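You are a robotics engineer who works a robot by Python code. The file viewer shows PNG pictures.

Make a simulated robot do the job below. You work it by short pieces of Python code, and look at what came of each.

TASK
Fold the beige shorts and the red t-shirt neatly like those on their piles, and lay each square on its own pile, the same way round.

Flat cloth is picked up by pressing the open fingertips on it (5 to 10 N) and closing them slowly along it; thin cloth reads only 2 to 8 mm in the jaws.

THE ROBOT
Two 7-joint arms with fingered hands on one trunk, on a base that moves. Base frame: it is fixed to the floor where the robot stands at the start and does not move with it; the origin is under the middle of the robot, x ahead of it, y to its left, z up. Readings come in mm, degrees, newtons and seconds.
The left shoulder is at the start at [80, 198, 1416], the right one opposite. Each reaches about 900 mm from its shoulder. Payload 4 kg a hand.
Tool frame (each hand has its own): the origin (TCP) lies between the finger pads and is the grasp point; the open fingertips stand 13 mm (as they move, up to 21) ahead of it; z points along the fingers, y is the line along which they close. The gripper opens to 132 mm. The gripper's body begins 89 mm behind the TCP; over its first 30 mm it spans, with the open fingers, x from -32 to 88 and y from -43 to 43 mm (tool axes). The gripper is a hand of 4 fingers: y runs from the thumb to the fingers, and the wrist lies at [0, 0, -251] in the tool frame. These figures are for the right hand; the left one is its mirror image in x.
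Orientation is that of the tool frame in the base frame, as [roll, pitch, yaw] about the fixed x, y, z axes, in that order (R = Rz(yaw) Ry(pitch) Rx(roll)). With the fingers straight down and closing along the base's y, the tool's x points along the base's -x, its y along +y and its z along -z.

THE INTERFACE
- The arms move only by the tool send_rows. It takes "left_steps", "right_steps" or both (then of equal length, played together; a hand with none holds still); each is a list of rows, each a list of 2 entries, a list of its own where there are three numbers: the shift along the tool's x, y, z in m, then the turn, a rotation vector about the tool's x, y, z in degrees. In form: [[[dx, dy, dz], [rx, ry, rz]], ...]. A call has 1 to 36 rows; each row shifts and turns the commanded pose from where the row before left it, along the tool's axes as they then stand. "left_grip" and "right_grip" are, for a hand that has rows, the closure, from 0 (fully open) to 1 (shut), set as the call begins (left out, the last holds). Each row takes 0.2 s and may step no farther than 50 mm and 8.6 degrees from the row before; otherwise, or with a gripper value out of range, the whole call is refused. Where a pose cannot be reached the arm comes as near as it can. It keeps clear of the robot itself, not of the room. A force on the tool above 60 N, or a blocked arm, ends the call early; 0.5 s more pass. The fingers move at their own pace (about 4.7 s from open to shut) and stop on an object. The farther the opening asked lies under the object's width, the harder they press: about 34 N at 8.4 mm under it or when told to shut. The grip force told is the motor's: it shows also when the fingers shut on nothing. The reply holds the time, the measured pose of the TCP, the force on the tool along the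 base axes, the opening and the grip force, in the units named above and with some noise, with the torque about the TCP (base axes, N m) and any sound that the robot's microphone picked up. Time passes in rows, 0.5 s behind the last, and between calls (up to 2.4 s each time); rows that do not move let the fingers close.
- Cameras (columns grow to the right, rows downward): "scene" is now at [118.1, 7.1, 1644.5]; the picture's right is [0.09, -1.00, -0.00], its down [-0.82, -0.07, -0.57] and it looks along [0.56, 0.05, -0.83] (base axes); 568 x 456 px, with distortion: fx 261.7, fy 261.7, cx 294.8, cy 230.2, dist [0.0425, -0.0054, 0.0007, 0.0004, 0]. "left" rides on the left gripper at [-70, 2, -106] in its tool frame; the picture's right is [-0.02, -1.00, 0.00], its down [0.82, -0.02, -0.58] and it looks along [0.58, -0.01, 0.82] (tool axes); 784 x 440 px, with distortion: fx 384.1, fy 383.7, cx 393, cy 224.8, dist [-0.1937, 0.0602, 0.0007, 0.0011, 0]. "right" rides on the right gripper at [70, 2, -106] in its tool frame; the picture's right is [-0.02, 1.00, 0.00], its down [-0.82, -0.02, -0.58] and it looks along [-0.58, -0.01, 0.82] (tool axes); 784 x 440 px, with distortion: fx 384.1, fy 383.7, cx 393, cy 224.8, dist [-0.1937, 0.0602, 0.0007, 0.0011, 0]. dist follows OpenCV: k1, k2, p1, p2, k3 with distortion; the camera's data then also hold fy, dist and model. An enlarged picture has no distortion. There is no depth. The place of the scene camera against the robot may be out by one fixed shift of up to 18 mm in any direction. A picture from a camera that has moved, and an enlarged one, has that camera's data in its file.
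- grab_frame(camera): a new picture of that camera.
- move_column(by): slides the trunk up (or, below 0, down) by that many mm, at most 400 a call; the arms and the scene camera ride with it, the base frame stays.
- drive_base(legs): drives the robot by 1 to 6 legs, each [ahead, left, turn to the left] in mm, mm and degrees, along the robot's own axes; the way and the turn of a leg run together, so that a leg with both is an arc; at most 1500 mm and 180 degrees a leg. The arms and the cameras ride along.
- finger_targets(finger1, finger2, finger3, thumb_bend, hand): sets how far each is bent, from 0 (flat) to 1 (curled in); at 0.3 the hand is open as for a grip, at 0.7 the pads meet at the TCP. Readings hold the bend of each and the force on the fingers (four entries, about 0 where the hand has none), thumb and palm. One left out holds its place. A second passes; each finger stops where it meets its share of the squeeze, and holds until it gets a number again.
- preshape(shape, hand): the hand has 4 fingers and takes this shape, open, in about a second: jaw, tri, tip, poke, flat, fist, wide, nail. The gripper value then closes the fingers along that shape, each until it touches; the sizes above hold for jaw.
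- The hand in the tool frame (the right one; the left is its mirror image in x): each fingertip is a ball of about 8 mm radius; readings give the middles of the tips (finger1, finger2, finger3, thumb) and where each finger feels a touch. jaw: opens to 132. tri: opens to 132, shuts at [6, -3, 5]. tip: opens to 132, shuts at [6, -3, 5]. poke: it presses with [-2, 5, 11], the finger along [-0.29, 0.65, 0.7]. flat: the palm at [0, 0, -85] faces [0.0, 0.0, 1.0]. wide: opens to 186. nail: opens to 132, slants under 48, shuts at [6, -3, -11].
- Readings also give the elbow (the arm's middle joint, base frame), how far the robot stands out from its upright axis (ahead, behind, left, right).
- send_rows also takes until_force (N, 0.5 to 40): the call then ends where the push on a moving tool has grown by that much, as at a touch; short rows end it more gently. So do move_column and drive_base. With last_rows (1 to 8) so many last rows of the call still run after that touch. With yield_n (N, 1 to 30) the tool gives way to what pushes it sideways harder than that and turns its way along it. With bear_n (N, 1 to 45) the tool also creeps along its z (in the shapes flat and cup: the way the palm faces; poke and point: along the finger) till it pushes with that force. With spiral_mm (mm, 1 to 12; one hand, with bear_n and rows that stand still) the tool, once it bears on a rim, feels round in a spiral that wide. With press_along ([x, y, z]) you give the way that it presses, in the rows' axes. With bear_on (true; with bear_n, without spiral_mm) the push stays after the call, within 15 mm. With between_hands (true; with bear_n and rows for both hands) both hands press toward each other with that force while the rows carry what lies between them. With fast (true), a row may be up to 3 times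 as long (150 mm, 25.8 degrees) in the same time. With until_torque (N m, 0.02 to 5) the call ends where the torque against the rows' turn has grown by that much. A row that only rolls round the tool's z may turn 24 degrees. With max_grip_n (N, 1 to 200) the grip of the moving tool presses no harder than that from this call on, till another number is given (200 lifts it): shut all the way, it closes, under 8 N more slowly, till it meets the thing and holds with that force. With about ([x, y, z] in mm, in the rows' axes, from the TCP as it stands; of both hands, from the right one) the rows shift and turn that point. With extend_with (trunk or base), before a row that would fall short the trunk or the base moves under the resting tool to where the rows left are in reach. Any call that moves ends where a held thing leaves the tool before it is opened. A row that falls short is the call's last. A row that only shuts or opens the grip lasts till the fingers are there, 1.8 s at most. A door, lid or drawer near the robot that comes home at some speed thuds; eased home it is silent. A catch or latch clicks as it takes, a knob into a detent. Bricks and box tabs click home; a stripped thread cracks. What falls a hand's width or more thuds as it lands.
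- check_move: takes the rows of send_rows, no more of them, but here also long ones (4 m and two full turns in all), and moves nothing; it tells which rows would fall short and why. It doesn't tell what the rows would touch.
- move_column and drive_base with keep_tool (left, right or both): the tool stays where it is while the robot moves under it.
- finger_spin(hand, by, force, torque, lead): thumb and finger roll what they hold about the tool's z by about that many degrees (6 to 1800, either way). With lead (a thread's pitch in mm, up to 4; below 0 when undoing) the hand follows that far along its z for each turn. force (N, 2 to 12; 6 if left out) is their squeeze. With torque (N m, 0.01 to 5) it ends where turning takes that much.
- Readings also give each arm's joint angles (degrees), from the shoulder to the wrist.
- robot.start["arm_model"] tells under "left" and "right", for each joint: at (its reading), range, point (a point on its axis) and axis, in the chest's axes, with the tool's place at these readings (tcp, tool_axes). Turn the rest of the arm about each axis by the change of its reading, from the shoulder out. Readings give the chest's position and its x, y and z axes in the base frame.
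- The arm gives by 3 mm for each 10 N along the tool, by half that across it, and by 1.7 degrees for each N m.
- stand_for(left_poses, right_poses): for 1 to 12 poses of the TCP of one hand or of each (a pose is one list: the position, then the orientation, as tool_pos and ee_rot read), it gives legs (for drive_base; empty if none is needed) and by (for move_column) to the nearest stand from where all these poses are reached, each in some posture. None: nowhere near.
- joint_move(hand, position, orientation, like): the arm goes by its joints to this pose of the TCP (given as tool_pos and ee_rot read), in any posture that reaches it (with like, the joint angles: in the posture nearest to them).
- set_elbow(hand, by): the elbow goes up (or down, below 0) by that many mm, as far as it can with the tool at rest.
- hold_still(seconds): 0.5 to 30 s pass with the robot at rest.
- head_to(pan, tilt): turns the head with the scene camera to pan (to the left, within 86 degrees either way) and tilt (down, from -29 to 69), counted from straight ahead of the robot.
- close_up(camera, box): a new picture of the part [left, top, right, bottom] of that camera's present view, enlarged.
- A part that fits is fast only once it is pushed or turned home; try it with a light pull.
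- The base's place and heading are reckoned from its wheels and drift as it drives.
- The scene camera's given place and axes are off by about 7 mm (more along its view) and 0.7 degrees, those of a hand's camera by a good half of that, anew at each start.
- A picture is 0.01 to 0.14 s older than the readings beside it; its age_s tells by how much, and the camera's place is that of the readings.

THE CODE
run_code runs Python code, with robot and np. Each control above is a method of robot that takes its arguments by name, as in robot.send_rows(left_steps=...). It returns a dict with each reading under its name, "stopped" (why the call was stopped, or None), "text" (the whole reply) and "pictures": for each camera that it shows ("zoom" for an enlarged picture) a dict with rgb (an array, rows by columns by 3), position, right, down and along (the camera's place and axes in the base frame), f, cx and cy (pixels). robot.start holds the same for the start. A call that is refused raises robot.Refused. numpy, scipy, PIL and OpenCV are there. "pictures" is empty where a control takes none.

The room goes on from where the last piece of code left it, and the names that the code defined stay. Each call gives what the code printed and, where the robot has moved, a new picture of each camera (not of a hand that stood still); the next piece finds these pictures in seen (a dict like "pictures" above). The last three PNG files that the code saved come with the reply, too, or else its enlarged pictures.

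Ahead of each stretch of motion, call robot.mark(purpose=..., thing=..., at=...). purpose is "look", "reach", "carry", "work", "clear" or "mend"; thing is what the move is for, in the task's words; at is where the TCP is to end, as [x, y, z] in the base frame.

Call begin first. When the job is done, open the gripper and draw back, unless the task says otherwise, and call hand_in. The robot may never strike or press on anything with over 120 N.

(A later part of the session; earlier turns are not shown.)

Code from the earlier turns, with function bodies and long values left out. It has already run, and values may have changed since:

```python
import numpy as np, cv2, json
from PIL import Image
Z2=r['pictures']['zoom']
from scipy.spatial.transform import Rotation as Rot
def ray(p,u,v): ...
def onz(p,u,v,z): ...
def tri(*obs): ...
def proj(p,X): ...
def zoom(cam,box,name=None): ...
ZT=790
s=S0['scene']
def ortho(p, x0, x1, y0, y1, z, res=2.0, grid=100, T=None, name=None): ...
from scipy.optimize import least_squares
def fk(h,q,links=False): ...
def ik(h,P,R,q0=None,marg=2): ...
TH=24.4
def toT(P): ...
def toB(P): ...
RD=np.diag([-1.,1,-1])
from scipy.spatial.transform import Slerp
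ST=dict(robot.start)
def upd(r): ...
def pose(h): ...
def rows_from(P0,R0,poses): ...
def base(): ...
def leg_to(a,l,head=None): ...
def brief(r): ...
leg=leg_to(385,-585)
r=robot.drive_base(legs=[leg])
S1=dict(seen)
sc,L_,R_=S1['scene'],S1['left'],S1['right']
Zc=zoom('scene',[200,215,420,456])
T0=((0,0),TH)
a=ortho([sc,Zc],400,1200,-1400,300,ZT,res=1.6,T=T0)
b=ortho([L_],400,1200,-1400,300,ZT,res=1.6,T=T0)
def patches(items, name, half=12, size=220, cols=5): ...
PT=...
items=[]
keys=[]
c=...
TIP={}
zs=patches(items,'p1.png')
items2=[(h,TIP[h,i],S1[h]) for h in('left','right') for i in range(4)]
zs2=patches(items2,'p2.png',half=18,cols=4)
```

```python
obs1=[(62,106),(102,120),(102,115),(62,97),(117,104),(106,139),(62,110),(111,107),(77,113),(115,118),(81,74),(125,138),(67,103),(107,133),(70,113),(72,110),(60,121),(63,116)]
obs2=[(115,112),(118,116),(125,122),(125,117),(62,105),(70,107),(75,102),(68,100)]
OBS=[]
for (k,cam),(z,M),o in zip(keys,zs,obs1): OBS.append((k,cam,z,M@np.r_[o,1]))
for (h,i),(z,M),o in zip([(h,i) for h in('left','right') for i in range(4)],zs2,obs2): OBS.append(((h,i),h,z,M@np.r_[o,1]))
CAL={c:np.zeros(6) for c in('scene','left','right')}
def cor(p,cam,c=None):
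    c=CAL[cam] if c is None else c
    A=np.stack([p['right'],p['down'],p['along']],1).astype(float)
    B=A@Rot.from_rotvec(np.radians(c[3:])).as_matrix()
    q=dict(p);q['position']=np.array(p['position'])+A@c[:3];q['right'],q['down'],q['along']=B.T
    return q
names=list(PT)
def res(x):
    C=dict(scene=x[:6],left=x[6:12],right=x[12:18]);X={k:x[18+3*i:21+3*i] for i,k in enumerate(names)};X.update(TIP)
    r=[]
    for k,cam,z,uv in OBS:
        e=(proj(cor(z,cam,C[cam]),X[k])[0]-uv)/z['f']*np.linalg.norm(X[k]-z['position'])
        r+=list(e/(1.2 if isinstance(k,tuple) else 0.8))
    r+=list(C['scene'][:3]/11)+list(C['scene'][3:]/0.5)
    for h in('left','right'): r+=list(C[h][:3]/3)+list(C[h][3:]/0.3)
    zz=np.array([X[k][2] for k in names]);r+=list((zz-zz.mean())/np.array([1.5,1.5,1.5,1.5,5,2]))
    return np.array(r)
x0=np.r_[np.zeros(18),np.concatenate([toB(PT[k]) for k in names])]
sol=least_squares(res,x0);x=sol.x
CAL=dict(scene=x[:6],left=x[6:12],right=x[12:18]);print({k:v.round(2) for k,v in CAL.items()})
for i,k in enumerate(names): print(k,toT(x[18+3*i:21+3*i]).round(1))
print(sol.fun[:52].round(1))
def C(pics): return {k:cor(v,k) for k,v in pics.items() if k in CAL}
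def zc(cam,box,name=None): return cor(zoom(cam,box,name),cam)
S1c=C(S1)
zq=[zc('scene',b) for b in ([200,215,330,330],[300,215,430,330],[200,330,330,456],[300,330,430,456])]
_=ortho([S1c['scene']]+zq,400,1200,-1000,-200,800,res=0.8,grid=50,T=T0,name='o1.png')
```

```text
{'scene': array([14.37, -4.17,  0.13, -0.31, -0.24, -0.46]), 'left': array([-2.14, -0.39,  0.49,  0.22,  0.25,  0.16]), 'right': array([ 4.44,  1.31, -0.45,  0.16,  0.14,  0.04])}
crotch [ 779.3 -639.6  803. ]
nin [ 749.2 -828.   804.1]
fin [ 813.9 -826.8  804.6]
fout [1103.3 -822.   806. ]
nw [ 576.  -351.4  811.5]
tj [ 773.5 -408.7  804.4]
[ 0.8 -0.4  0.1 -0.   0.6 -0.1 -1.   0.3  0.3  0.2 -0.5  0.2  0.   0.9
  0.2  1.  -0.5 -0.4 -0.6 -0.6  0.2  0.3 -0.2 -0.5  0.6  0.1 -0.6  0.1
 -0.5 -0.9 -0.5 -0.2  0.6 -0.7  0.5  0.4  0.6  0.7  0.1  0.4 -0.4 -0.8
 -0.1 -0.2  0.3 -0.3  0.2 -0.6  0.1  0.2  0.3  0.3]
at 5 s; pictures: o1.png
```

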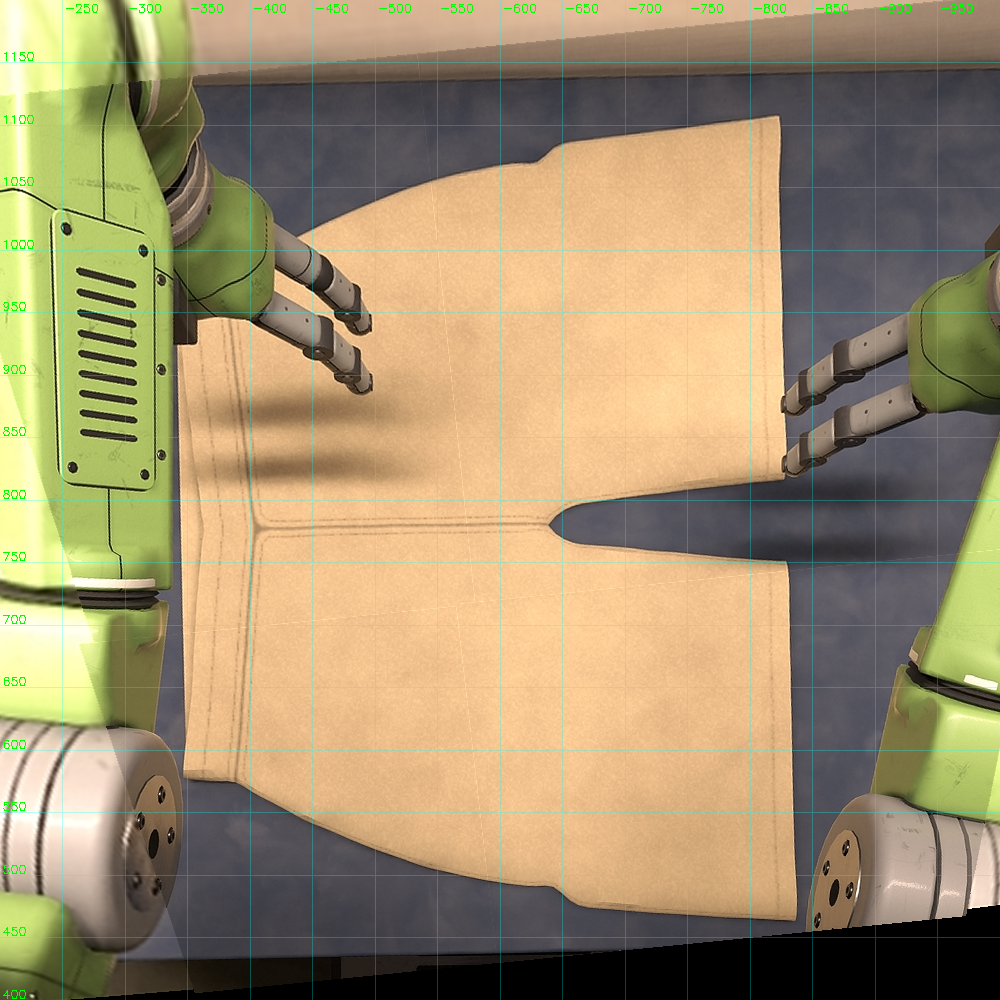

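```python
from scipy.interpolate import PchipInterpolator
from scipy.spatial.transform import RotationSpline
def Rt(yaw=0,la=0,ll=0):
    # fingers down, turned by yaw; la>0: fingers lean to point ahead (+a); ll>0: to point left (+l)
    return (Rot.from_euler('z',TH,degrees=True)*Rot.from_euler('y',-la,degrees=True)*Rot.from_euler('x',ll,degrees=True)*Rot.from_euler('z',yaw,degrees=True)).as_matrix()@RD
def poseT(h):
    P,R=pose(h);return toT(P),R
def plan(left=None,right=None,step=42,rstep=7.5,ease=True,n=None):
    W={h:w for h,w in(('left',left),('right',right)) if w}
    K=len(next(iter(W.values())));Ps={};Rs={}
    for h,w in W.items():
        P0,R0=pose(h);P=[P0];R=[R0]
        for e in w:
            P.append(toB(e[0]) if e[0] is not None else P[-1]);R.append(e[1] if len(e)>1 and e[1] is not None else R[-1])
        Ps[h]=np.array(P);Rs[h]=Rot.from_matrix(np.array(R))
    d=np.array([max(max(np.linalg.norm(Ps[h][i+1]-Ps[h][i])/step,np.degrees((Rs[h][i].inv()*Rs[h][i+1]).magnitude())/rstep,0.05) for h in W) for i in range(K)])
    t=np.r_[0,np.cumsum(d)];N=n or int(np.ceil(t[-1]+(1.2 if ease else 0)))
    while True:
        w=np.ones(N)
        if ease and N>=4: w[0]=w[-1]=0.5
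        u=np.minimum(np.cumsum(w)/w.sum()*t[-1],t[-1]);out={};ok=True
        for h in W:
            P=PchipInterpolator(t,Ps[h])(u) if K>1 else Ps[h][0]+np.outer(u/t[-1],Ps[h][1]-Ps[h][0])
            R=Slerp(t,Rs[h])(u).as_matrix()
            rows=rows_from(Ps[h][0],Rs[h][0].as_matrix(),list(zip(P,R)));out[h+'_steps']=rows
            ok&=all(np.linalg.norm(a)<0.0495 and np.linalg.norm(b)<8.5 for a,b in rows)
        if ok: return out
        N+=1
def chk(**k):
    p=plan(**k);n=len(next(iter(p.values())))
    t=robot.check_move(**p)['text'];print(n,'rows:','\n'.join(l for l in t.split('\n') if 'fingertips' not in l and not l.startswith('at '))[:900]);return p
def go(left=None,right=None,step=42,rstep=7.5,ease=True,n=None,pad=0,**kw):
    p=plan(left,right,step,rstep,ease,n)
    for k in p: p[k]=p[k]+[[[0,0,0],[0,0,0]]]*pad
    r=robot.send_rows(**p,**kw);brief(r);return r
def mark(purpose,thing,at): robot.mark(purpose=purpose,thing=thing,at=[float(v) for v in toB(at)])
s0=cor(s,'scene')
Zw=None
for uv in ((165,274),(120,288),(80,303)): print('wall foot',toT(onz(s0,*uv,0)).round())
_=ortho([s0,cor(Z2,'scene')],850,1150,-650,-300,806,res=0.5,grid=50,T=T0,name='o1.png')
Image.fromarray(cv2.resize(s['rgb'][200:380,0:230],None,fx=4,fy=4,interpolation=cv2.INTER_CUBIC)).save('w.png')
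_=chk(left=[([950,-395,1075],Rt(100))],right=[([1068,-785,1075],Rt(92))])
_=chk(left=[([950,-395,1075],Rt(100)),([950,-395,1020],None)],right=[([1068,-785,1075],Rt(92)),([1068,-785,1020],None)])
```

```text
wall foot [1110.  525.    0.]
wall foot [1104.  801.    0.]
wall foot [1080. 1027.   -0.]
15 rows: every row is in reach
16 rows: every row is in reach
at 5 s; pictures: scene, o1.png, w.png
```

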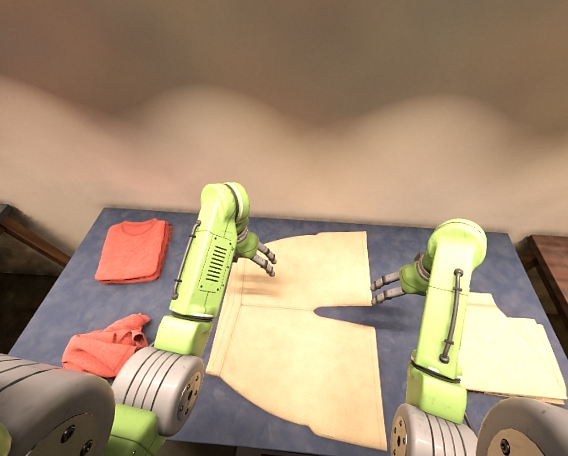

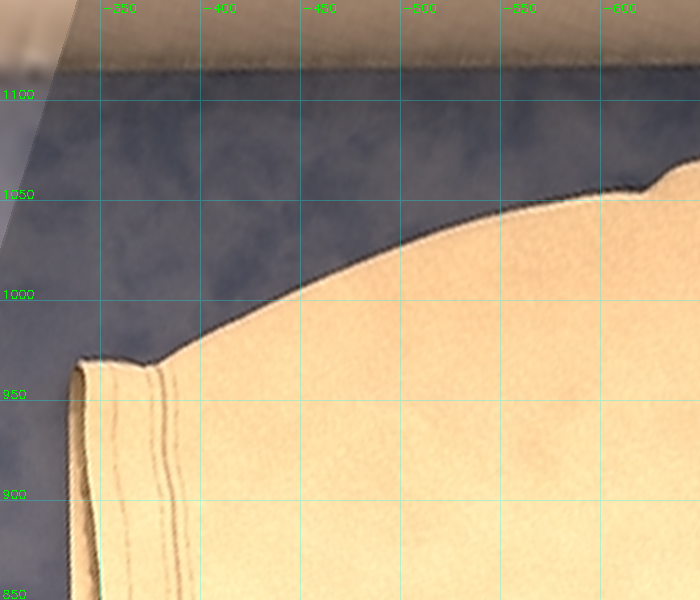

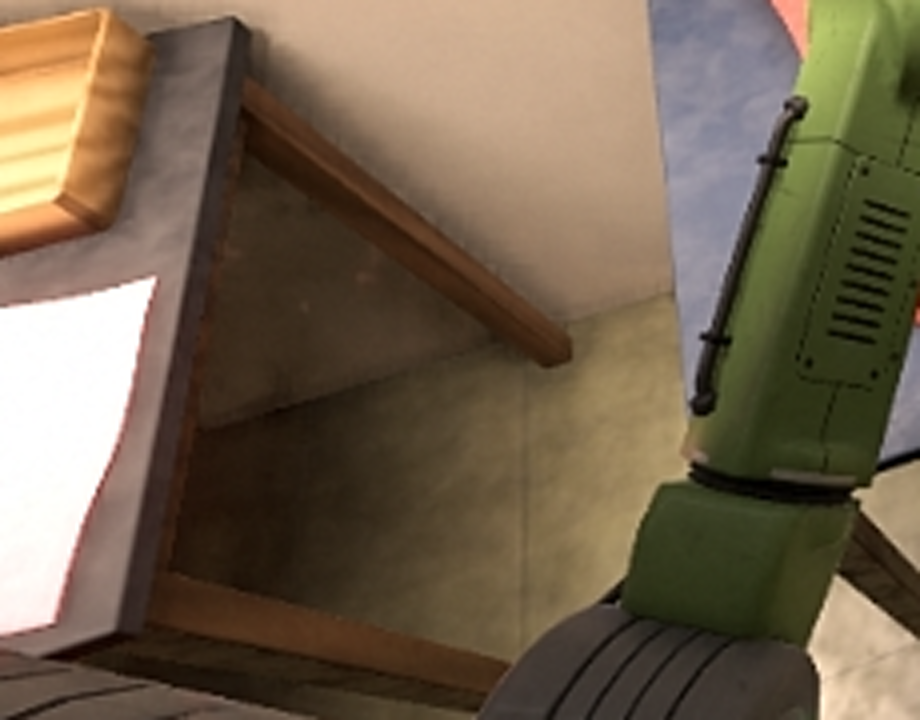

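```python
mark('reach','beige shorts',[1045,-785,870])
r=go(left=[([945,-395,1085],Rt(102))],right=[([1040,-785,1085],Rt(92))],left_grip=0.58,right_grip=0.58)
print(r['left_fingertips'],r['right_fingertips'],r['right_bend'])
r=robot.move_column(by=-215);brief(r)
print(r['left_fingertips'],r['right_fingertips'],r['right_bend'],r['stands out'])
```

```text
t=9.2 stopped=None
left: T=[ 944.1 -394.7 1085.3] rot=[-179.8, -0.2, -53.7] F=[-2.1, -0.8, -0.1] w=54.9 gf=0.1 q=[0.6, 0.3, 79.5, 34.2, 118.3, 150.1, -50.8]
right: T=[1040.  -784.1 1085.5] rot=[-179.9, 0.1, -63.9] F=[1.6, -1.5, 0.0] w=55.6 gf=0.0 q=[-0.9, 37.2, 28.6, 49.8, 65.8, -154.5, -114.8]
base T=[ 394.2 -601.4] hd=24.5 chest z=1409.4
left joints allow a turn about the tool's z of: [130.0, -230.0]
right joints allow a turn about the tool's z of: [310.0, -60.0]
[[-17.6, 35.2, 5.5], [17.3, 34.8, 5.7], [18.6, -34.4, 5.9], [-18.3, -35.9, 5.3]] [[17.7, 36.5, 5.5], [-18.1, 36.3, 4.7], [-18.5, -36.4, 5.1], [18.0, -35.7, 4.6]] [0.53, 0.53, 0.53, 0.53]
t=12.4 stopped=None
left: T=[ 943.1 -394.7  871.1] rot=[-179.8, -0.2, -53.7] F=[-1.3, -1.4, 0.7] w=54.9 gf=0.0 q=[0.6, 0.4, 79.0, 34.6, 118.3, 150.1, -50.8]
right: T=[1039.2 -784.3  871.2] rot=[-179.9, 0.1, -63.9] F=[0.6, -1.7, 1.1] w=55.6 gf=0.1 q=[-0.9, 37.9, 26.8, 51.1, 66.1, -154.9, -114.5]
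base T=[ 394.2 -601.4] hd=24.5 chest z=1196.4
[[-17.6, 35.2, 5.5], [17.3, 34.8, 5.7], [18.6, -34.4, 5.9], [-18.3, -35.9, 5.3]] [[17.7, 36.5, 5.5], [-18.1, 36.3, 4.7], [-18.5, -36.4, 5.1], [18.0, -35.7, 4.6]] [0.53, 0.53, 0.53, 0.53] [720.0, 280.0, 300.0, 280.0]
at 12 s; pictures: scene, right, left
```

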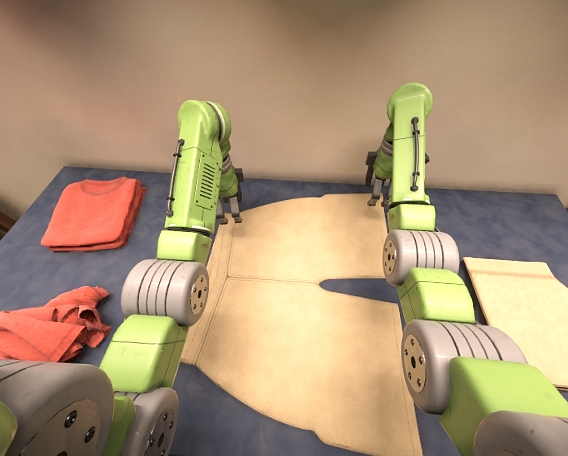

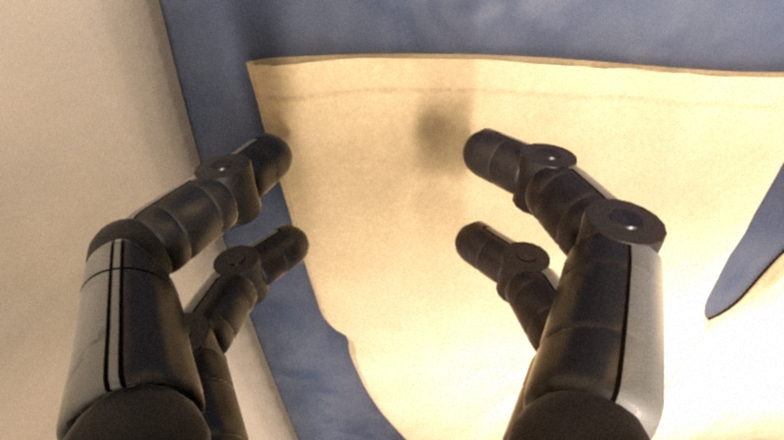

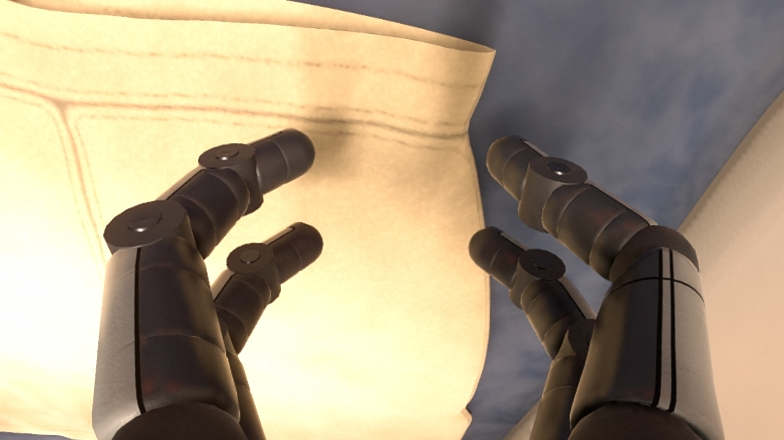

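```python
S2=C(seen)
a=ortho([S2['left']],860,1160,-560,-300,806,res=0.5,grid=20,T=T0)
b=ortho([S2['right']],900,1200,-900,-640,804,res=0.5,grid=20,T=T0)
Image.fromarray(np.hstack([a,b])).save('o1.png')
X,e=tri((S2['right'],247,62),(S1c['right'],422,347));print('fout',toT(X),e)
print('back edge',[toT(onz(S2['right'],*uv,799)).round() for uv in((160,5),(190,130),(290,435))])
zA=zc('scene',[30,165,160,265],'za.png')
zB=zc('scene',[440,240,568,400],'zb.png')
```

```text
fout [1096.3651007  -822.69322713  811.6       ] [0.0, 0.0]
back edge [array([1138., -848.,  799.]), array([1138., -788.,  799.]), array([1140., -456.,  799.])]
at 12 s; pictures: o1.png, za.png, zb.png
```

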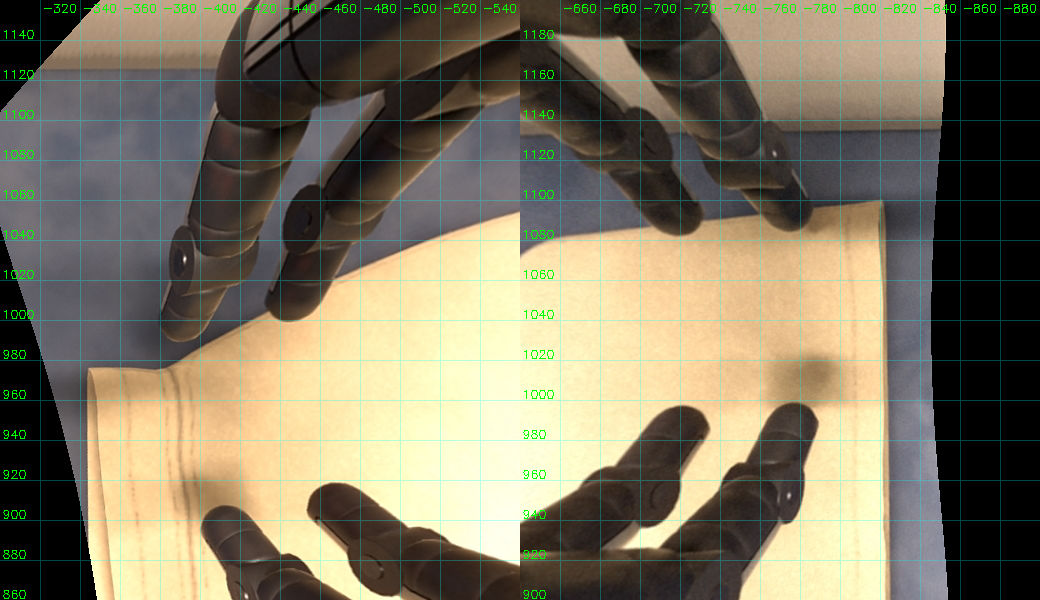

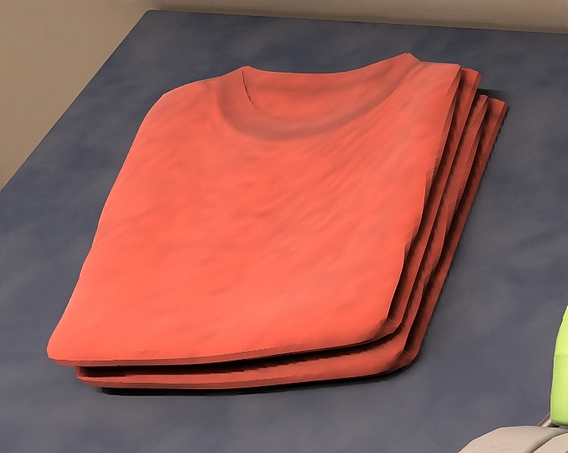

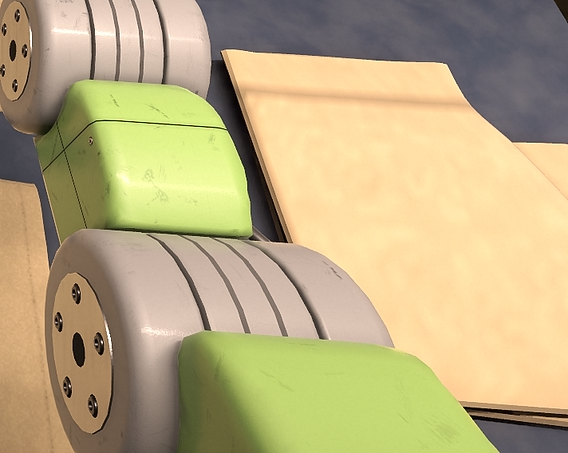

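```python
ZR=[[0,0,0],[0,0,0]]
def still(n,hands=('left','right'),**kw):
    r=robot.send_rows(**{h+'_steps':[ZR]*n for h in hands},**kw);brief(r);return r
mark('reach','beige shorts',[1057,-787,815])
r=go(left=[([945,-398,826],Rt(104))],right=[([1057,-787,826],Rt(94))],step=20)
r=still(6,bear_n=7)
```

```text
t=13.6 stopped=None
left: T=[ 945.9 -398.   825.6] rot=[179.9, 0.2, -51.7] F=[-2.0, -1.4, 2.0] w=54.9 gf=0.1 q=[0.0, 0.7, 69.2, 40.8, 123.2, 143.5, -43.1]
right: T=[1057.7 -787.2  826.5] rot=[179.8, -0.3, -61.3] F=[0.2, -0.3, 1.7] w=55.6 gf=0.1 q=[-0.7, 45.1, 12.1, 51.4, 53.1, -139.3, -129.9]
base T=[ 394.2 -601.4] hd=24.5 chest z=1196.4
left joints allow a turn about the tool's z of: [140.0, -230.0]
right joints allow a turn about the tool's z of: [310.0, -40.0]
t=15.3 stopped=None
left: T=[ 945.2 -397.6  818.1] rot=[179.9, 0.2, -51.7] F=[-0.2, -1.3, 2.2] w=54.9 gf=0.1 q=[0.0, 0.6, 67.8, 41.7, 124.2, 142.3, -42.2]
right: T=[1057.6 -787.3  816.7] rot=[179.8, -0.3, -61.3] F=[0.1, -0.7, 2.8] w=55.6 gf=0.0 q=[-0.7, 45.2, 10.7, 51.3, 51.4, -136.9, -131.6]
base T=[ 394.2 -601.4] hd=24.5 chest z=1196.4
left joints allow a turn about the tool's z of: [140.0, -230.0]
right joints allow a turn about the tool's z of: [320.0, -40.0]
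at 15 s; pictures: scene, right, left
```

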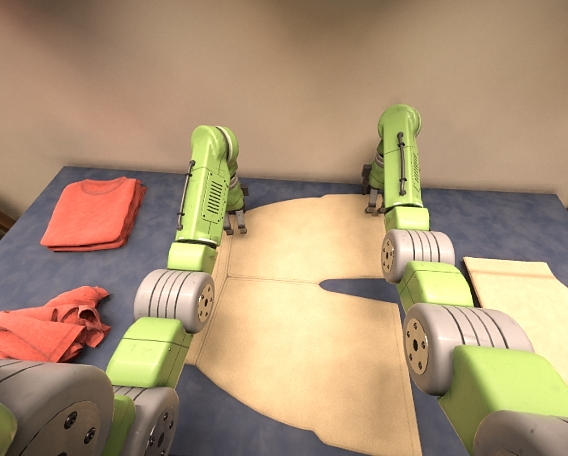

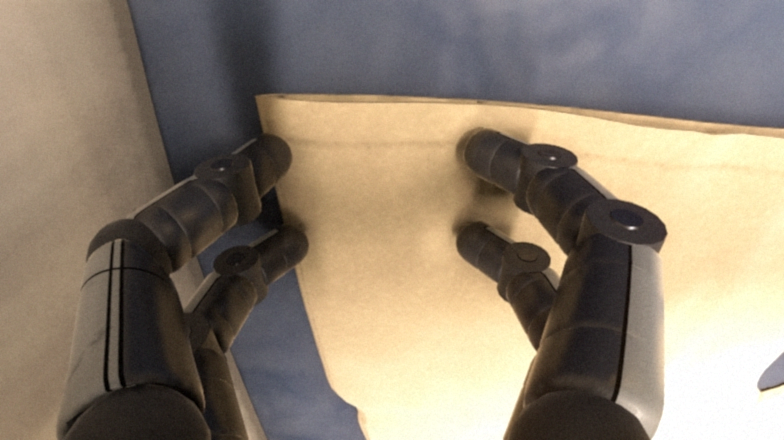

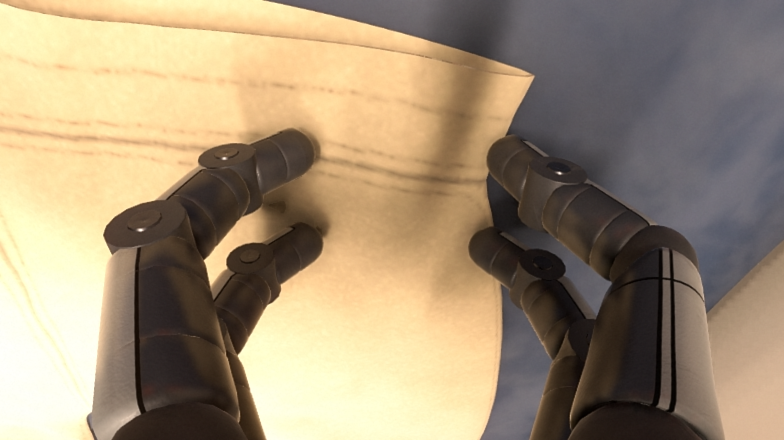

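```python
def ff(r): print({h:r[h+'_finger forces'] for h in('left','right')})
ff(ST)
r=still(7,bear_n=7);ff(r)
if min(r['left_contact_force'][2],r['right_contact_force'][2])>4.5:
    r=still(12,bear_n=7,left_grip=1,right_grip=1);ff(r)
```

```text
{'left': [0.1, 0.0, 0.0, 0.0, 0.1, 0.0], 'right': [0.1, 0.0, 0.0, 0.1, 0.0, 0.0]}
t=16.8 stopped=None
left: T=[ 945.3 -397.4  815.9] rot=[179.9, 0.2, -51.7] F=[0.3, -1.0, 6.5] w=55.4 gf=0.0 q=[0.0, 0.9, 67.1, 41.8, 124.5, 141.8, -41.9]
right: T=[1057.1 -787.3  815.9] rot=[179.7, -0.2, -61.3] F=[-0.1, -1.3, 7.5] w=55.6 gf=0.0 q=[-0.7, 45.4, 10.5, 51.1, 51.2, -136.5, -131.9]
base T=[ 394.2 -601.4] hd=24.5 chest z=1196.4
left joints allow a turn about the tool's z of: [140.0, -230.0]
right joints allow a turn about the tool's z of: [320.0, -40.0]
{'left': [0.0, 0.0, 0.0, 0.0, 0.0, 0.0], 'right': [0.0, 0.1, 0.1, 0.0, 0.0, 0.0]}
t=21.8 stopped=None
left: T=[ 945.3 -398.3  816.4] rot=[-180.0, 0.1, -51.7] F=[1.5, -2.3, 6.7] w=0.0 gf=34.3 q=[0.0, 1.0, 66.9, 41.9, 124.7, 141.8, -41.8]
right: T=[1057.5 -786.4  816.6] rot=[-180.0, 0.0, -61.3] F=[-1.0, -0.9, 7.1] w=0.0 gf=33.9 q=[-0.7, 45.4, 10.5, 51.0, 51.2, -136.2, -132.1]
base T=[ 394.2 -601.4] hd=24.5 chest z=1196.5
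left joints allow a turn about the tool's z of: [140.0, -230.0]
right joints allow a turn about the tool's z of: [320.0, -40.0]
{'left': [0.0, 0.0, 0.0, 0.1, 0.0, 0.0], 'right': [0.0, 0.1, 0.0, 0.0, 0.0, 0.1]}
at 22 s; pictures: scene, right, left
```

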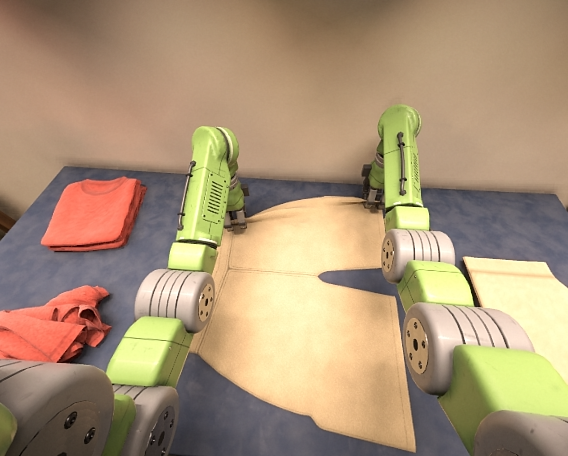

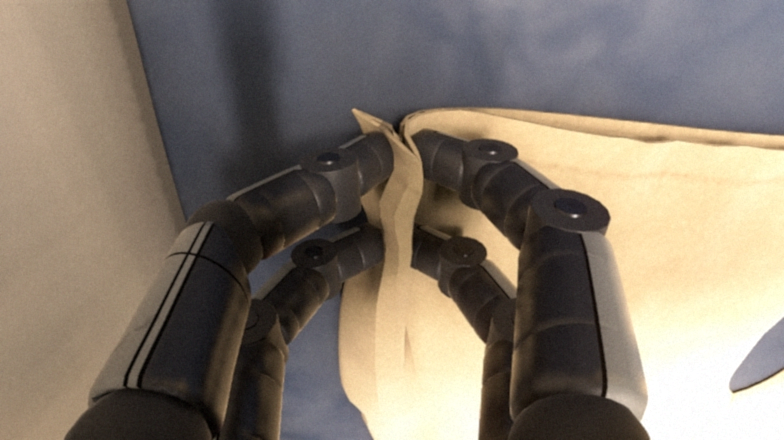

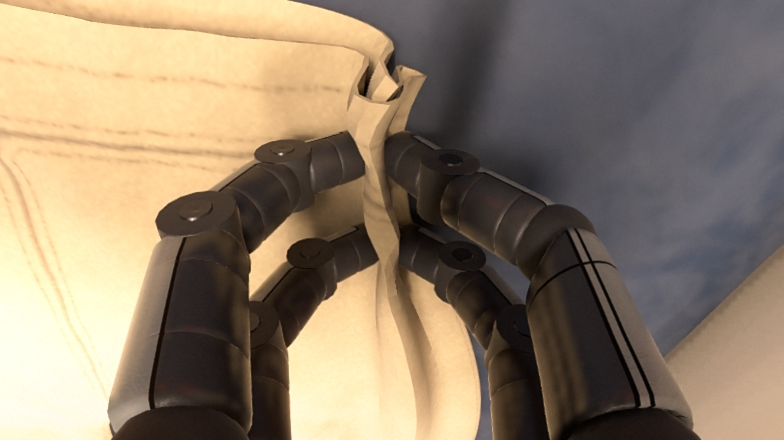

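```python
S3=C(seen)
zq=[zc('scene',b) for b in ([170,180,320,320],[290,180,440,320],[170,320,320,456],[290,320,440,456])]
_=ortho([S3['scene']]+zq,400,1200,-1000,-200,805,res=0.8,grid=50,T=T0,name='o1.png')
```

```text
at 22 s; pictures: o1.png
```

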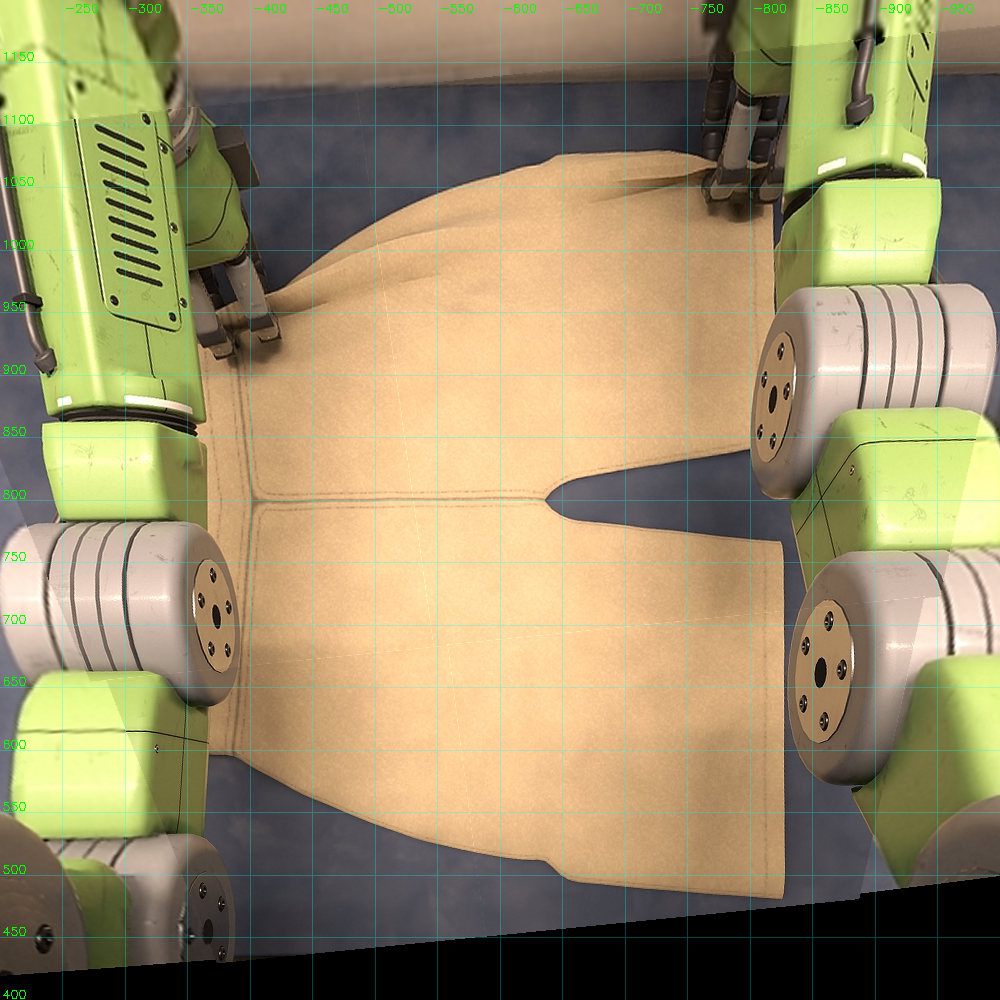

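```python
def arc(s,L,l,hh): return [800+s*L,l,817+hh*L]
LL,LR=147,257
ss=[(0.93,0.13),(0.65,0.43),(0.33,0.70),(0.0,0.82)]
lw=[(arc(s_,LL,-398,h_),Rt(104-10*(1-s_),la=12*(1-s_)**2)) for s_,h_ in ss]
rw=[(arc(s_,LR,-787,h_),Rt(94-4*(1-s_),la=12*(1-s_)**2)) for s_,h_ in ss]
p=chk(left=lw,right=rw,step=25)
mark('work','beige shorts',rw[-1][0])
r=go(left=lw,right=rw,step=25);print(r['left_elbow'],r['right_elbow'])
```

```text
15 rows: left hand would fall short: row 9, 10, 11, 12 (row 9: joint 3, 6 at its end (1 is at the shoulder); short by 4.0 mm and 0.0 degrees; the last pose is in reach with the trunk moved by 50.0 mm; with extend_with the robot looks for a place from which the rows are in reach)
right hand would fall short: row 9, 10, 11, 12, 13, 14, 15 (row 9: joint 3, 6 at its end (1 is at the shoulder); short by 20.0 mm and 1.0 degrees; the last pose is in reach with the trunk moved by 150.0 mm; with extend_with the robot looks for a place from which the rows are in reach)
t=24.6 stopped=None
left: T=[ 871.  -398.2  899.9] rot=[-176.4, -0.4, -56.6] F=[-1.3, -2.0, 0.2] w=0.0 gf=34.3 q=[0.0, -24.0, 94.4, 51.4, 105.7, 163.8, -65.5]
right: T=[ 934.6 -787.   955.2] rot=[-177.0, -0.1, -63.6] F=[1.0, -0.5, 0.5] w=0.0 gf=34.0 q=[-0.9, 0.2, 94.3, 26.9, 75.3, -165.1, -105.5]
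base T=[ 394.2 -601.4] hd=24.5 chest z=1197.4
left hand out of reach, approached as far as the arm can: row 9 (row 9: joint 3, 6 at its end (1 is at the shoulder); short by 4.0 mm and 0.0 degrees)
right hand out of reach, approached as far as the arm can: row 9 (row 9: joint 3, 6 at its end (1 is at the shoulder); short by 20.0 mm and 1.0 degrees)
left joints allow a turn about the tool's z of: [100.0, -230.0]
right joints allow a turn about the tool's z of: [280.0, -60.0]
[689.0, -128.0, 1022.0] [910.0, -458.0, 1079.0]
at 25 s; pictures: scene, right, left
```

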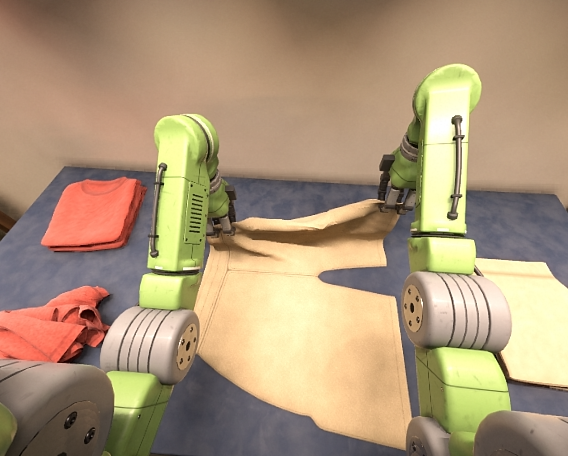

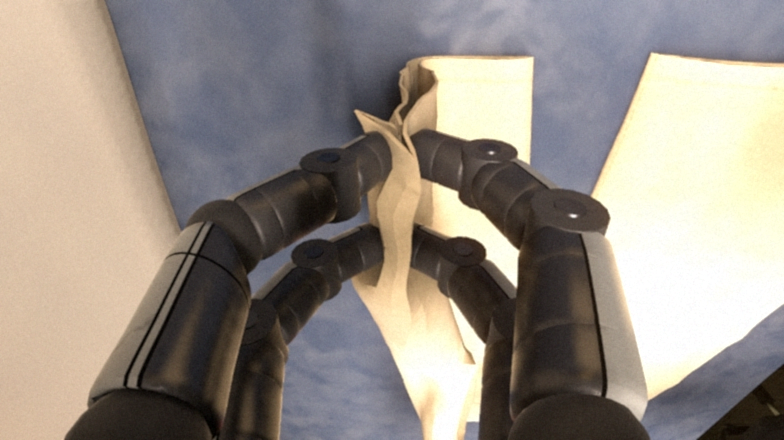

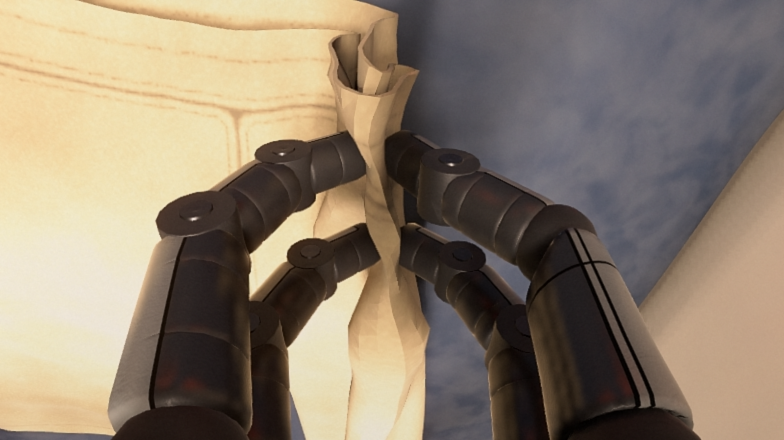

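```python
def gochk(left=None,right=None,step=42,rstep=7.5,ease=True,n=None,pad=0,**kw):
    p=plan(left,right,step,rstep,ease,n)
    t=robot.check_move(**p)['text']
    if 'every row is in reach' not in t:
        print('NOT RUN:','\n'.join(l for l in t.split('\n') if 'fingertips' not in l)[:1200]);return None
    for k in p: p[k]=p[k]+[ZR]*pad
    r=robot.send_rows(**p,**kw);brief(r);return r
mark('work','beige shorts',[800,-787,1028])
r=robot.move_column(by=200,keep_tool='both');brief(r)
r=gochk(left=lw[2:],right=rw[2:],step=25)
```

```text
t=26.7 stopped=None
left: T=[ 870.7 -398.5  899.6] rot=[-176.4, -0.4, -56.6] F=[-1.0, -2.4, 0.0] w=0.0 gf=33.6 q=[0.0, -24.5, 94.1, 51.7, 107.8, 161.6, -63.5]
right: T=[ 935.  -786.9  954.3] rot=[-177.0, -0.1, -63.6] F=[1.1, -0.6, -0.6] w=0.0 gf=33.9 q=[-0.9, -0.4, 94.5, 26.5, 72.2, -161.8, -108.6]
base T=[ 394.2 -601.4] hd=24.5 chest z=1201.7
right hand out of reach, approached as far as the arm can: row 1
NOT RUN: left hand would fall short: row 2, 3, 4 (row 2: joint 3, 6 at its end (1 is at the shoulder); short by 6.0 mm and 0.0 degrees; the last pose is in reach with the trunk moved by 50.0 mm; with extend_with the robot looks for a place from which the rows are in reach)
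right hand would fall short: row 1, 2, 3, 4, 5, 6, 7, 8 (row 1: joint 3, 6 at its end (1 is at the shoulder); short by 6.0 mm and 0.0 degrees; the last pose is in reach with the trunk moved by 150.0 mm; with extend_with the robot looks for a place from which the rows are in reach)
at 27 s; pictures: scene
```

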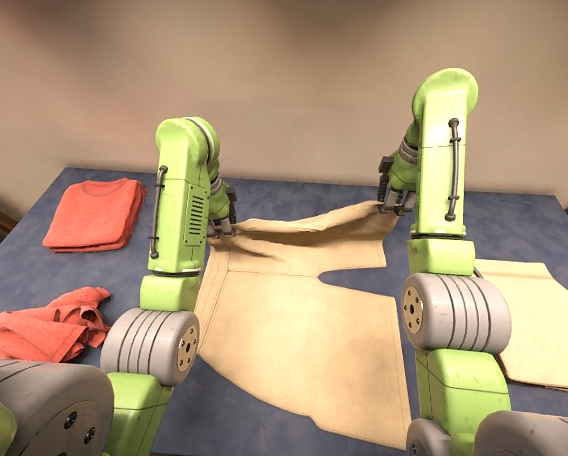

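```python
P,R=poseT('right')
r=gochk(right=[(P+[0,0,-15],None)])
r=robot.move_column(by=195,keep_tool='both');brief(r)
if ST['chest position'][2]>1350:
    r=gochk(left=lw[2:],right=rw[2:],step=25)
```

```text
t=27.6 stopped=None
left: T=[ 870.7 -398.5  899.5] rot=[-176.4, -0.4, -56.6] F=[-1.0, -2.3, -0.1] w=0.0 gf=34.2 q=[0.0, -24.5, 94.1, 51.7, 107.7, 161.6, -63.5]
right: T=[ 935.3 -787.   939.7] rot=[-177.0, -0.1, -63.6] F=[0.4, 0.8, 1.6] w=0.0 gf=34.0 q=[-0.9, -1.7, 91.6, 30.3, 70.6, -160.1, -110.2]
base T=[ 394.2 -601.4] hd=24.5 chest z=1201.7
right joints allow a turn about the tool's z of: [280.0, -60.0]
t=29.6 stopped=None
left: T=[ 870.8 -398.7  898.8] rot=[-176.4, -0.4, -56.6] F=[-1.6, -1.9, -0.2] w=0.0 gf=33.9 q=[-0.1, -24.8, 93.7, 51.9, 109.4, 159.8, -61.8]
right: T=[ 934.8 -787.2  938.4] rot=[-177.0, 0.0, -63.6] F=[0.9, 0.5, 0.9] w=0.0 gf=34.3 q=[-0.8, -2.4, 91.6, 30.5, 69.1, -158.3, -111.8]
base T=[ 394.2 -601.4] hd=24.5 chest z=1205.1
right hand out of reach, approached as far as the arm can: row 1
at 30 s; pictures: scene, right
```

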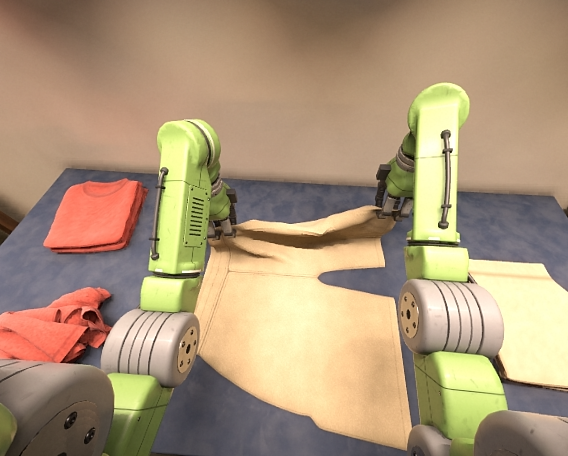

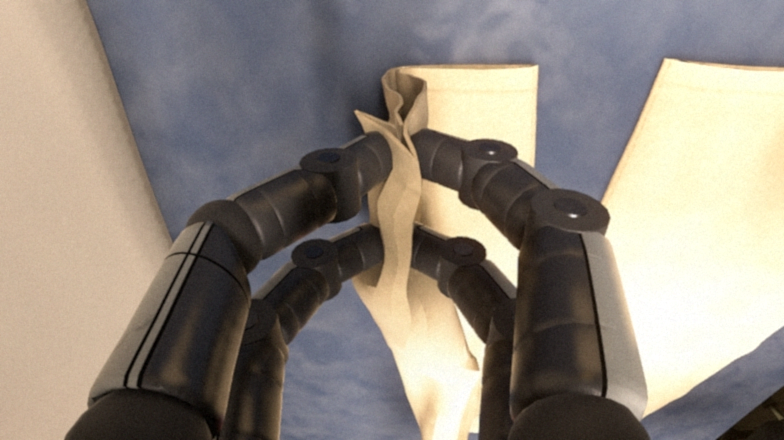

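```python
for la in (15,25,35):
    print('lean',la)
    p=chk(left=[([835,-398,922],Rt(96,la=la))],right=[([865,-787,1000],Rt(92,la=la))],step=25,rstep=5)
    p=chk(left=[([835,-398,922],Rt(96,la=la)),([800,-398,935],Rt(94,la=la+5))],right=[([865,-787,1000],Rt(92,la=la)),([800,-787,1025],Rt(90,la=la+5))],step=25,rstep=5)
def chest():
    return np.array(ST['chest position'],float),np.array(ST['chest axes'],float).T
def sim(h,ways,ba=None,bl=None,cz=None,q=None,verbose=True):
    cp,cR=chest();cT=toT(cp)
    cT=np.array([cT[0] if ba is None else ba,cT[1] if bl is None else bl,cT[2] if cz is None else cz]);cp=toB(cT)
    q=np.array(ST[h+'_joint angles']) if q is None else q;out=[]
    for P,R in ways:
        q,e=ik(h,cR.T@(toB(P)-cp),cR.T@R,q);pts=fk(h,q,True)[2]
        el=[toT(cp+cR@pts[i]).round() for i in(2,3,5)]
        out.append(e)
        if verbose: print(h,np.round(P),'err',round(e,1),'q',q.round(),'j3,j4,wrist',*el)
    return out
_=sim('right',[([865,-787,1000],Rt(92,la=25)),([800,-787,1025],Rt(90,la=30))])
_=sim('left',[([835,-398,922],Rt(92,la=25)),([800,-398,935],Rt(90,la=30))])
```

```text
lean 15
5 rows: right hand would fall short: row 2, 3, 4, 5 (row 2: joint 3, 6 at its end (1 is at the shoulder); short by 12.0 mm and 1.0 degrees; the last pose is in reach with the trunk moved by 50.0 mm; with extend_with the robot looks for a place from which the rows are in reach)
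8 rows: right hand would fall short: row 2, 3, 4, 5, 6, 7, 8 (row 2: joint 3, 6 at its end (1 is at the shoulder); short by 13.0 mm and 1.0 degrees; the last pose is in reach with the trunk moved by 100.0 mm; with extend_with the robot looks for a place from which the rows are in reach)
lean 25
6 rows: every row is in reach
9 rows: every row is in reach
lean 35
8 rows: every row is in reach
11 rows: every row is in reach
right [ 865 -787 1000] err 0.0 q [  -2.  -34.   93.   83.   69. -160. -110.] j3,j4,wrist [ 381. -799. 1067.] [ 543. -794. 1010.] [ 759. -787. 1228.]
right [ 800 -787 1025] err 3.1 q [  -2.  -52.   93.  107.   71. -162. -106.] j3,j4,wrist [ 344. -802. 1102.] [ 481. -796.  999.] [ 671. -787. 1239.]
left [ 835 -398  922] err 0.0 q [  0. -41.  76. 101. 125. 142. -54.] j3,j4,wrist [ 363. -402. 1079.] [ 487. -401.  960.] [ 729. -398. 1150.]
left [ 800 -398  935] err 0.0 q [  1. -49.  70. 116. 128. 138. -53.] j3,j4,wrist [ 347. -403. 1094.] [ 443. -402.  951.] [ 674. -398. 1153.]
at 30 s; pictures: scene
```

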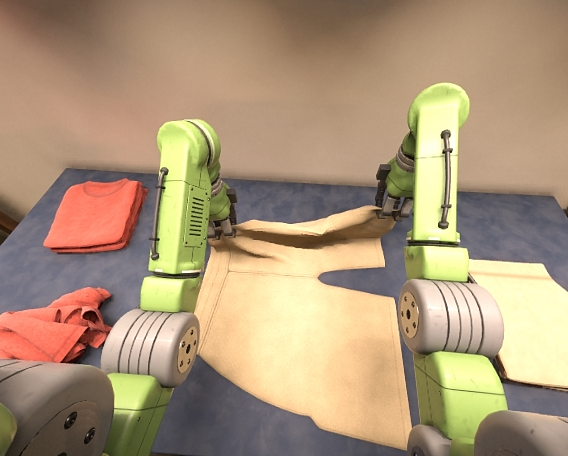

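```python
mark('work','beige shorts',[865,-787,998])
r=gochk(left=[([842,-398,915],Rt(94,la=33))],right=[([865,-787,998],Rt(90,la=35))],step=25,rstep=6)
if r:
    r=robot.move_column(by=150,keep_tool='both');brief(r)
```

```text
t=32.1 stopped=None
left: T=[ 842.5 -398.3  915.1] rot=[-147.3, -2.3, -62.5] F=[-1.8, -2.9, 0.6] w=0.0 gf=34.0 q=[0.7, -40.3, 64.2, 111.3, 134.9, 128.4, -42.7]
right: T=[ 863.8 -786.7  999.2] rot=[-145.2, 0.1, -65.5] F=[0.8, -2.6, 0.6] w=0.0 gf=34.2 q=[-1.9, -38.8, 83.6, 99.9, 54.1, -141.8, -123.4]
base T=[ 394.2 -601.4] hd=24.5 chest z=1202.7
left joints allow a turn about the tool's z of: [140.0, -240.0]
right joints allow a turn about the tool's z of: [300.0, -60.0]
t=34.3 stopped=None
left: T=[ 842.4 -398.1  914.2] rot=[-147.0, -2.3, -62.4] F=[-1.2, -2.6, 1.9] w=0.0 gf=34.3 q=[0.7, -42.4, 63.8, 110.9, 138.1, 123.0, -39.5]
right: T=[ 863.3 -787.6  997.7] rot=[-145.2, 0.1, -65.5] F=[0.3, -1.0, 1.5] w=0.0 gf=33.7 q=[-1.6, -40.3, 81.9, 100.9, 51.2, -137.7, -126.5]
base T=[ 394.2 -601.4] hd=24.5 chest z=1213.9
right hand out of reach, approached as far as the arm can: row 1
at 34 s; pictures: scene, right, left
```

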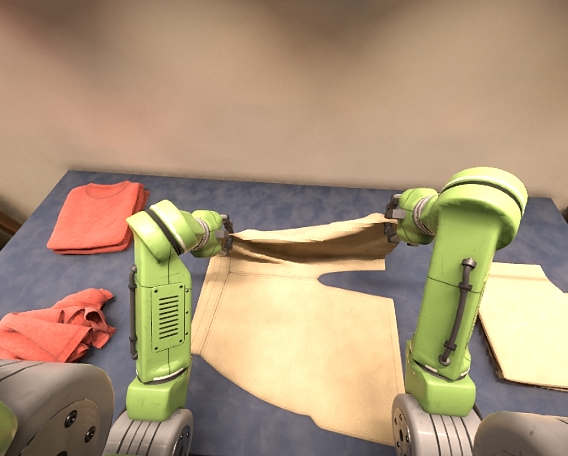

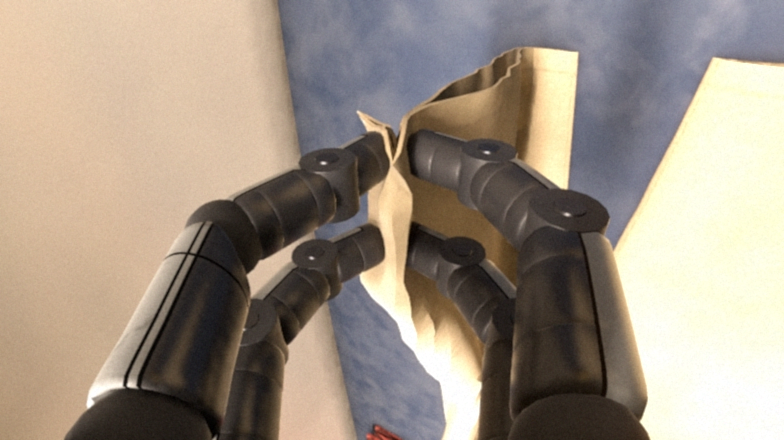

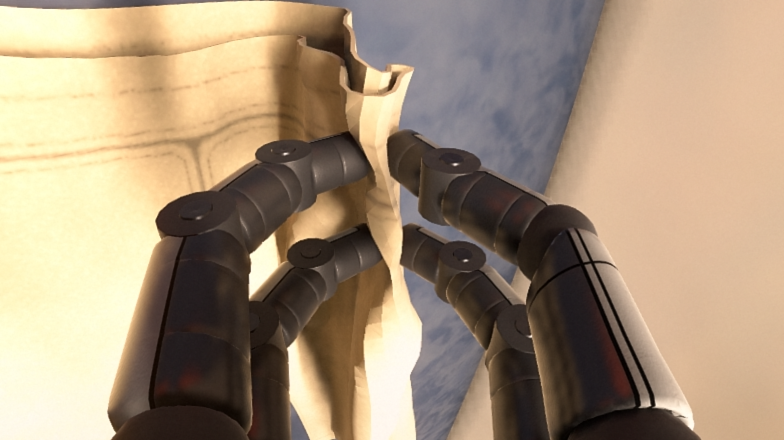

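```python
mark('work','beige shorts',[745,-787,998])
r=robot.drive_base(legs=[[-120,0,0]]);brief(r)
for ba in (274,200,130):
  for la in (20,35):
    print(ba,la);sim('right',[([543,-787,838],Rt(90,la=la))],ba=ba)
# relative reach of the end pose as if the base stood farther back
for back in (0,75,140):
  for la in (10,25,35):
    print(back,la,end=' ');p=chk(right=[([543+back,-787,838],Rt(90,la=la))])
```

```text
t=36.2 stopped=None
left: T=[ 717.8 -397.3  914.6] rot=[-146.9, -2.3, -62.2] F=[-1.9, -2.7, 0.2] w=0.0 gf=33.6 q=[0.7, -42.4, 63.8, 110.9, 138.1, 123.0, -39.5]
right: T=[ 740.1 -786.7  998.1] rot=[-145.2, 0.1, -65.3] F=[0.4, -1.7, 1.6] w=0.0 gf=33.9 q=[-1.6, -40.3, 81.9, 100.9, 51.2, -137.7, -126.5]
base T=[ 270.6 -599. ] hd=24.9 chest z=1213.9
274 20
right [ 543 -787  838] err 0.0 q [  -5.  -64.   40.  140.   38. -119. -135.] j3,j4,wrist [ 204. -812. 1140.] [ 169. -815.  972.] [ 457. -787. 1074.]
274 35
right [ 543 -787  838] err 23.7 q [ -18.  -64.   27.  145.   17.  -95. -133.] j3,j4,wrist [ 211. -845. 1140.] [ 143. -868.  984.] [ 429. -772. 1045.]
200 20
right [ 543 -787  838] err 0.0 q [  -3.  -58.   58.  119.   41. -123. -135.] j3,j4,wrist [ 137. -805. 1126.] [ 173. -803.  958.] [ 457. -787. 1074.]
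200 35
right [ 543 -787  838] err 0.0 q [  -4.  -64.   42.  132.   24.  -90. -149.] j3,j4,wrist [ 130. -810. 1140.] [ 101. -812.  971.] [ 399. -787. 1044.]
130 20
right [ 543 -787  838] err 0.0 q [  -2.  -46.   65.  102.   43. -125. -134.] j3,j4,wrist [  89. -802. 1098.] [ 176. -798.  950.] [ 457. -787. 1074.]
130 35
right [ 543 -787  838] err 0.0 q [  -2.  -53.   52.  117.   28.  -97. -148.] j3,j4,wrist [  76. -804. 1113.] [ 109. -802.  944.] [ 399. -787. 1044.]
0 10 8 rows: every row is in reach
0 25 8 rows: every row is in reach
0 35 8 rows: right hand would fall short: row 7, 8 (row 7: joint 2, 4 at its end (1 is at the shoulder); short by 17.0 mm and 0.0 degrees; the last pose is in reach with the trunk moved by 50.0 mm; with extend_with the robot looks for a place from which the rows are in reach)
75 10 6 rows: every row is in reach
75 25 6 rows: every row is in reach
75 35 6 rows: every row is in reach
140 10 6 rows: every row is in reach
140 25 6 rows: every row is in reach
140 35 6 rows: every row is in reach
at 37 s; pictures: scene, right, left
```

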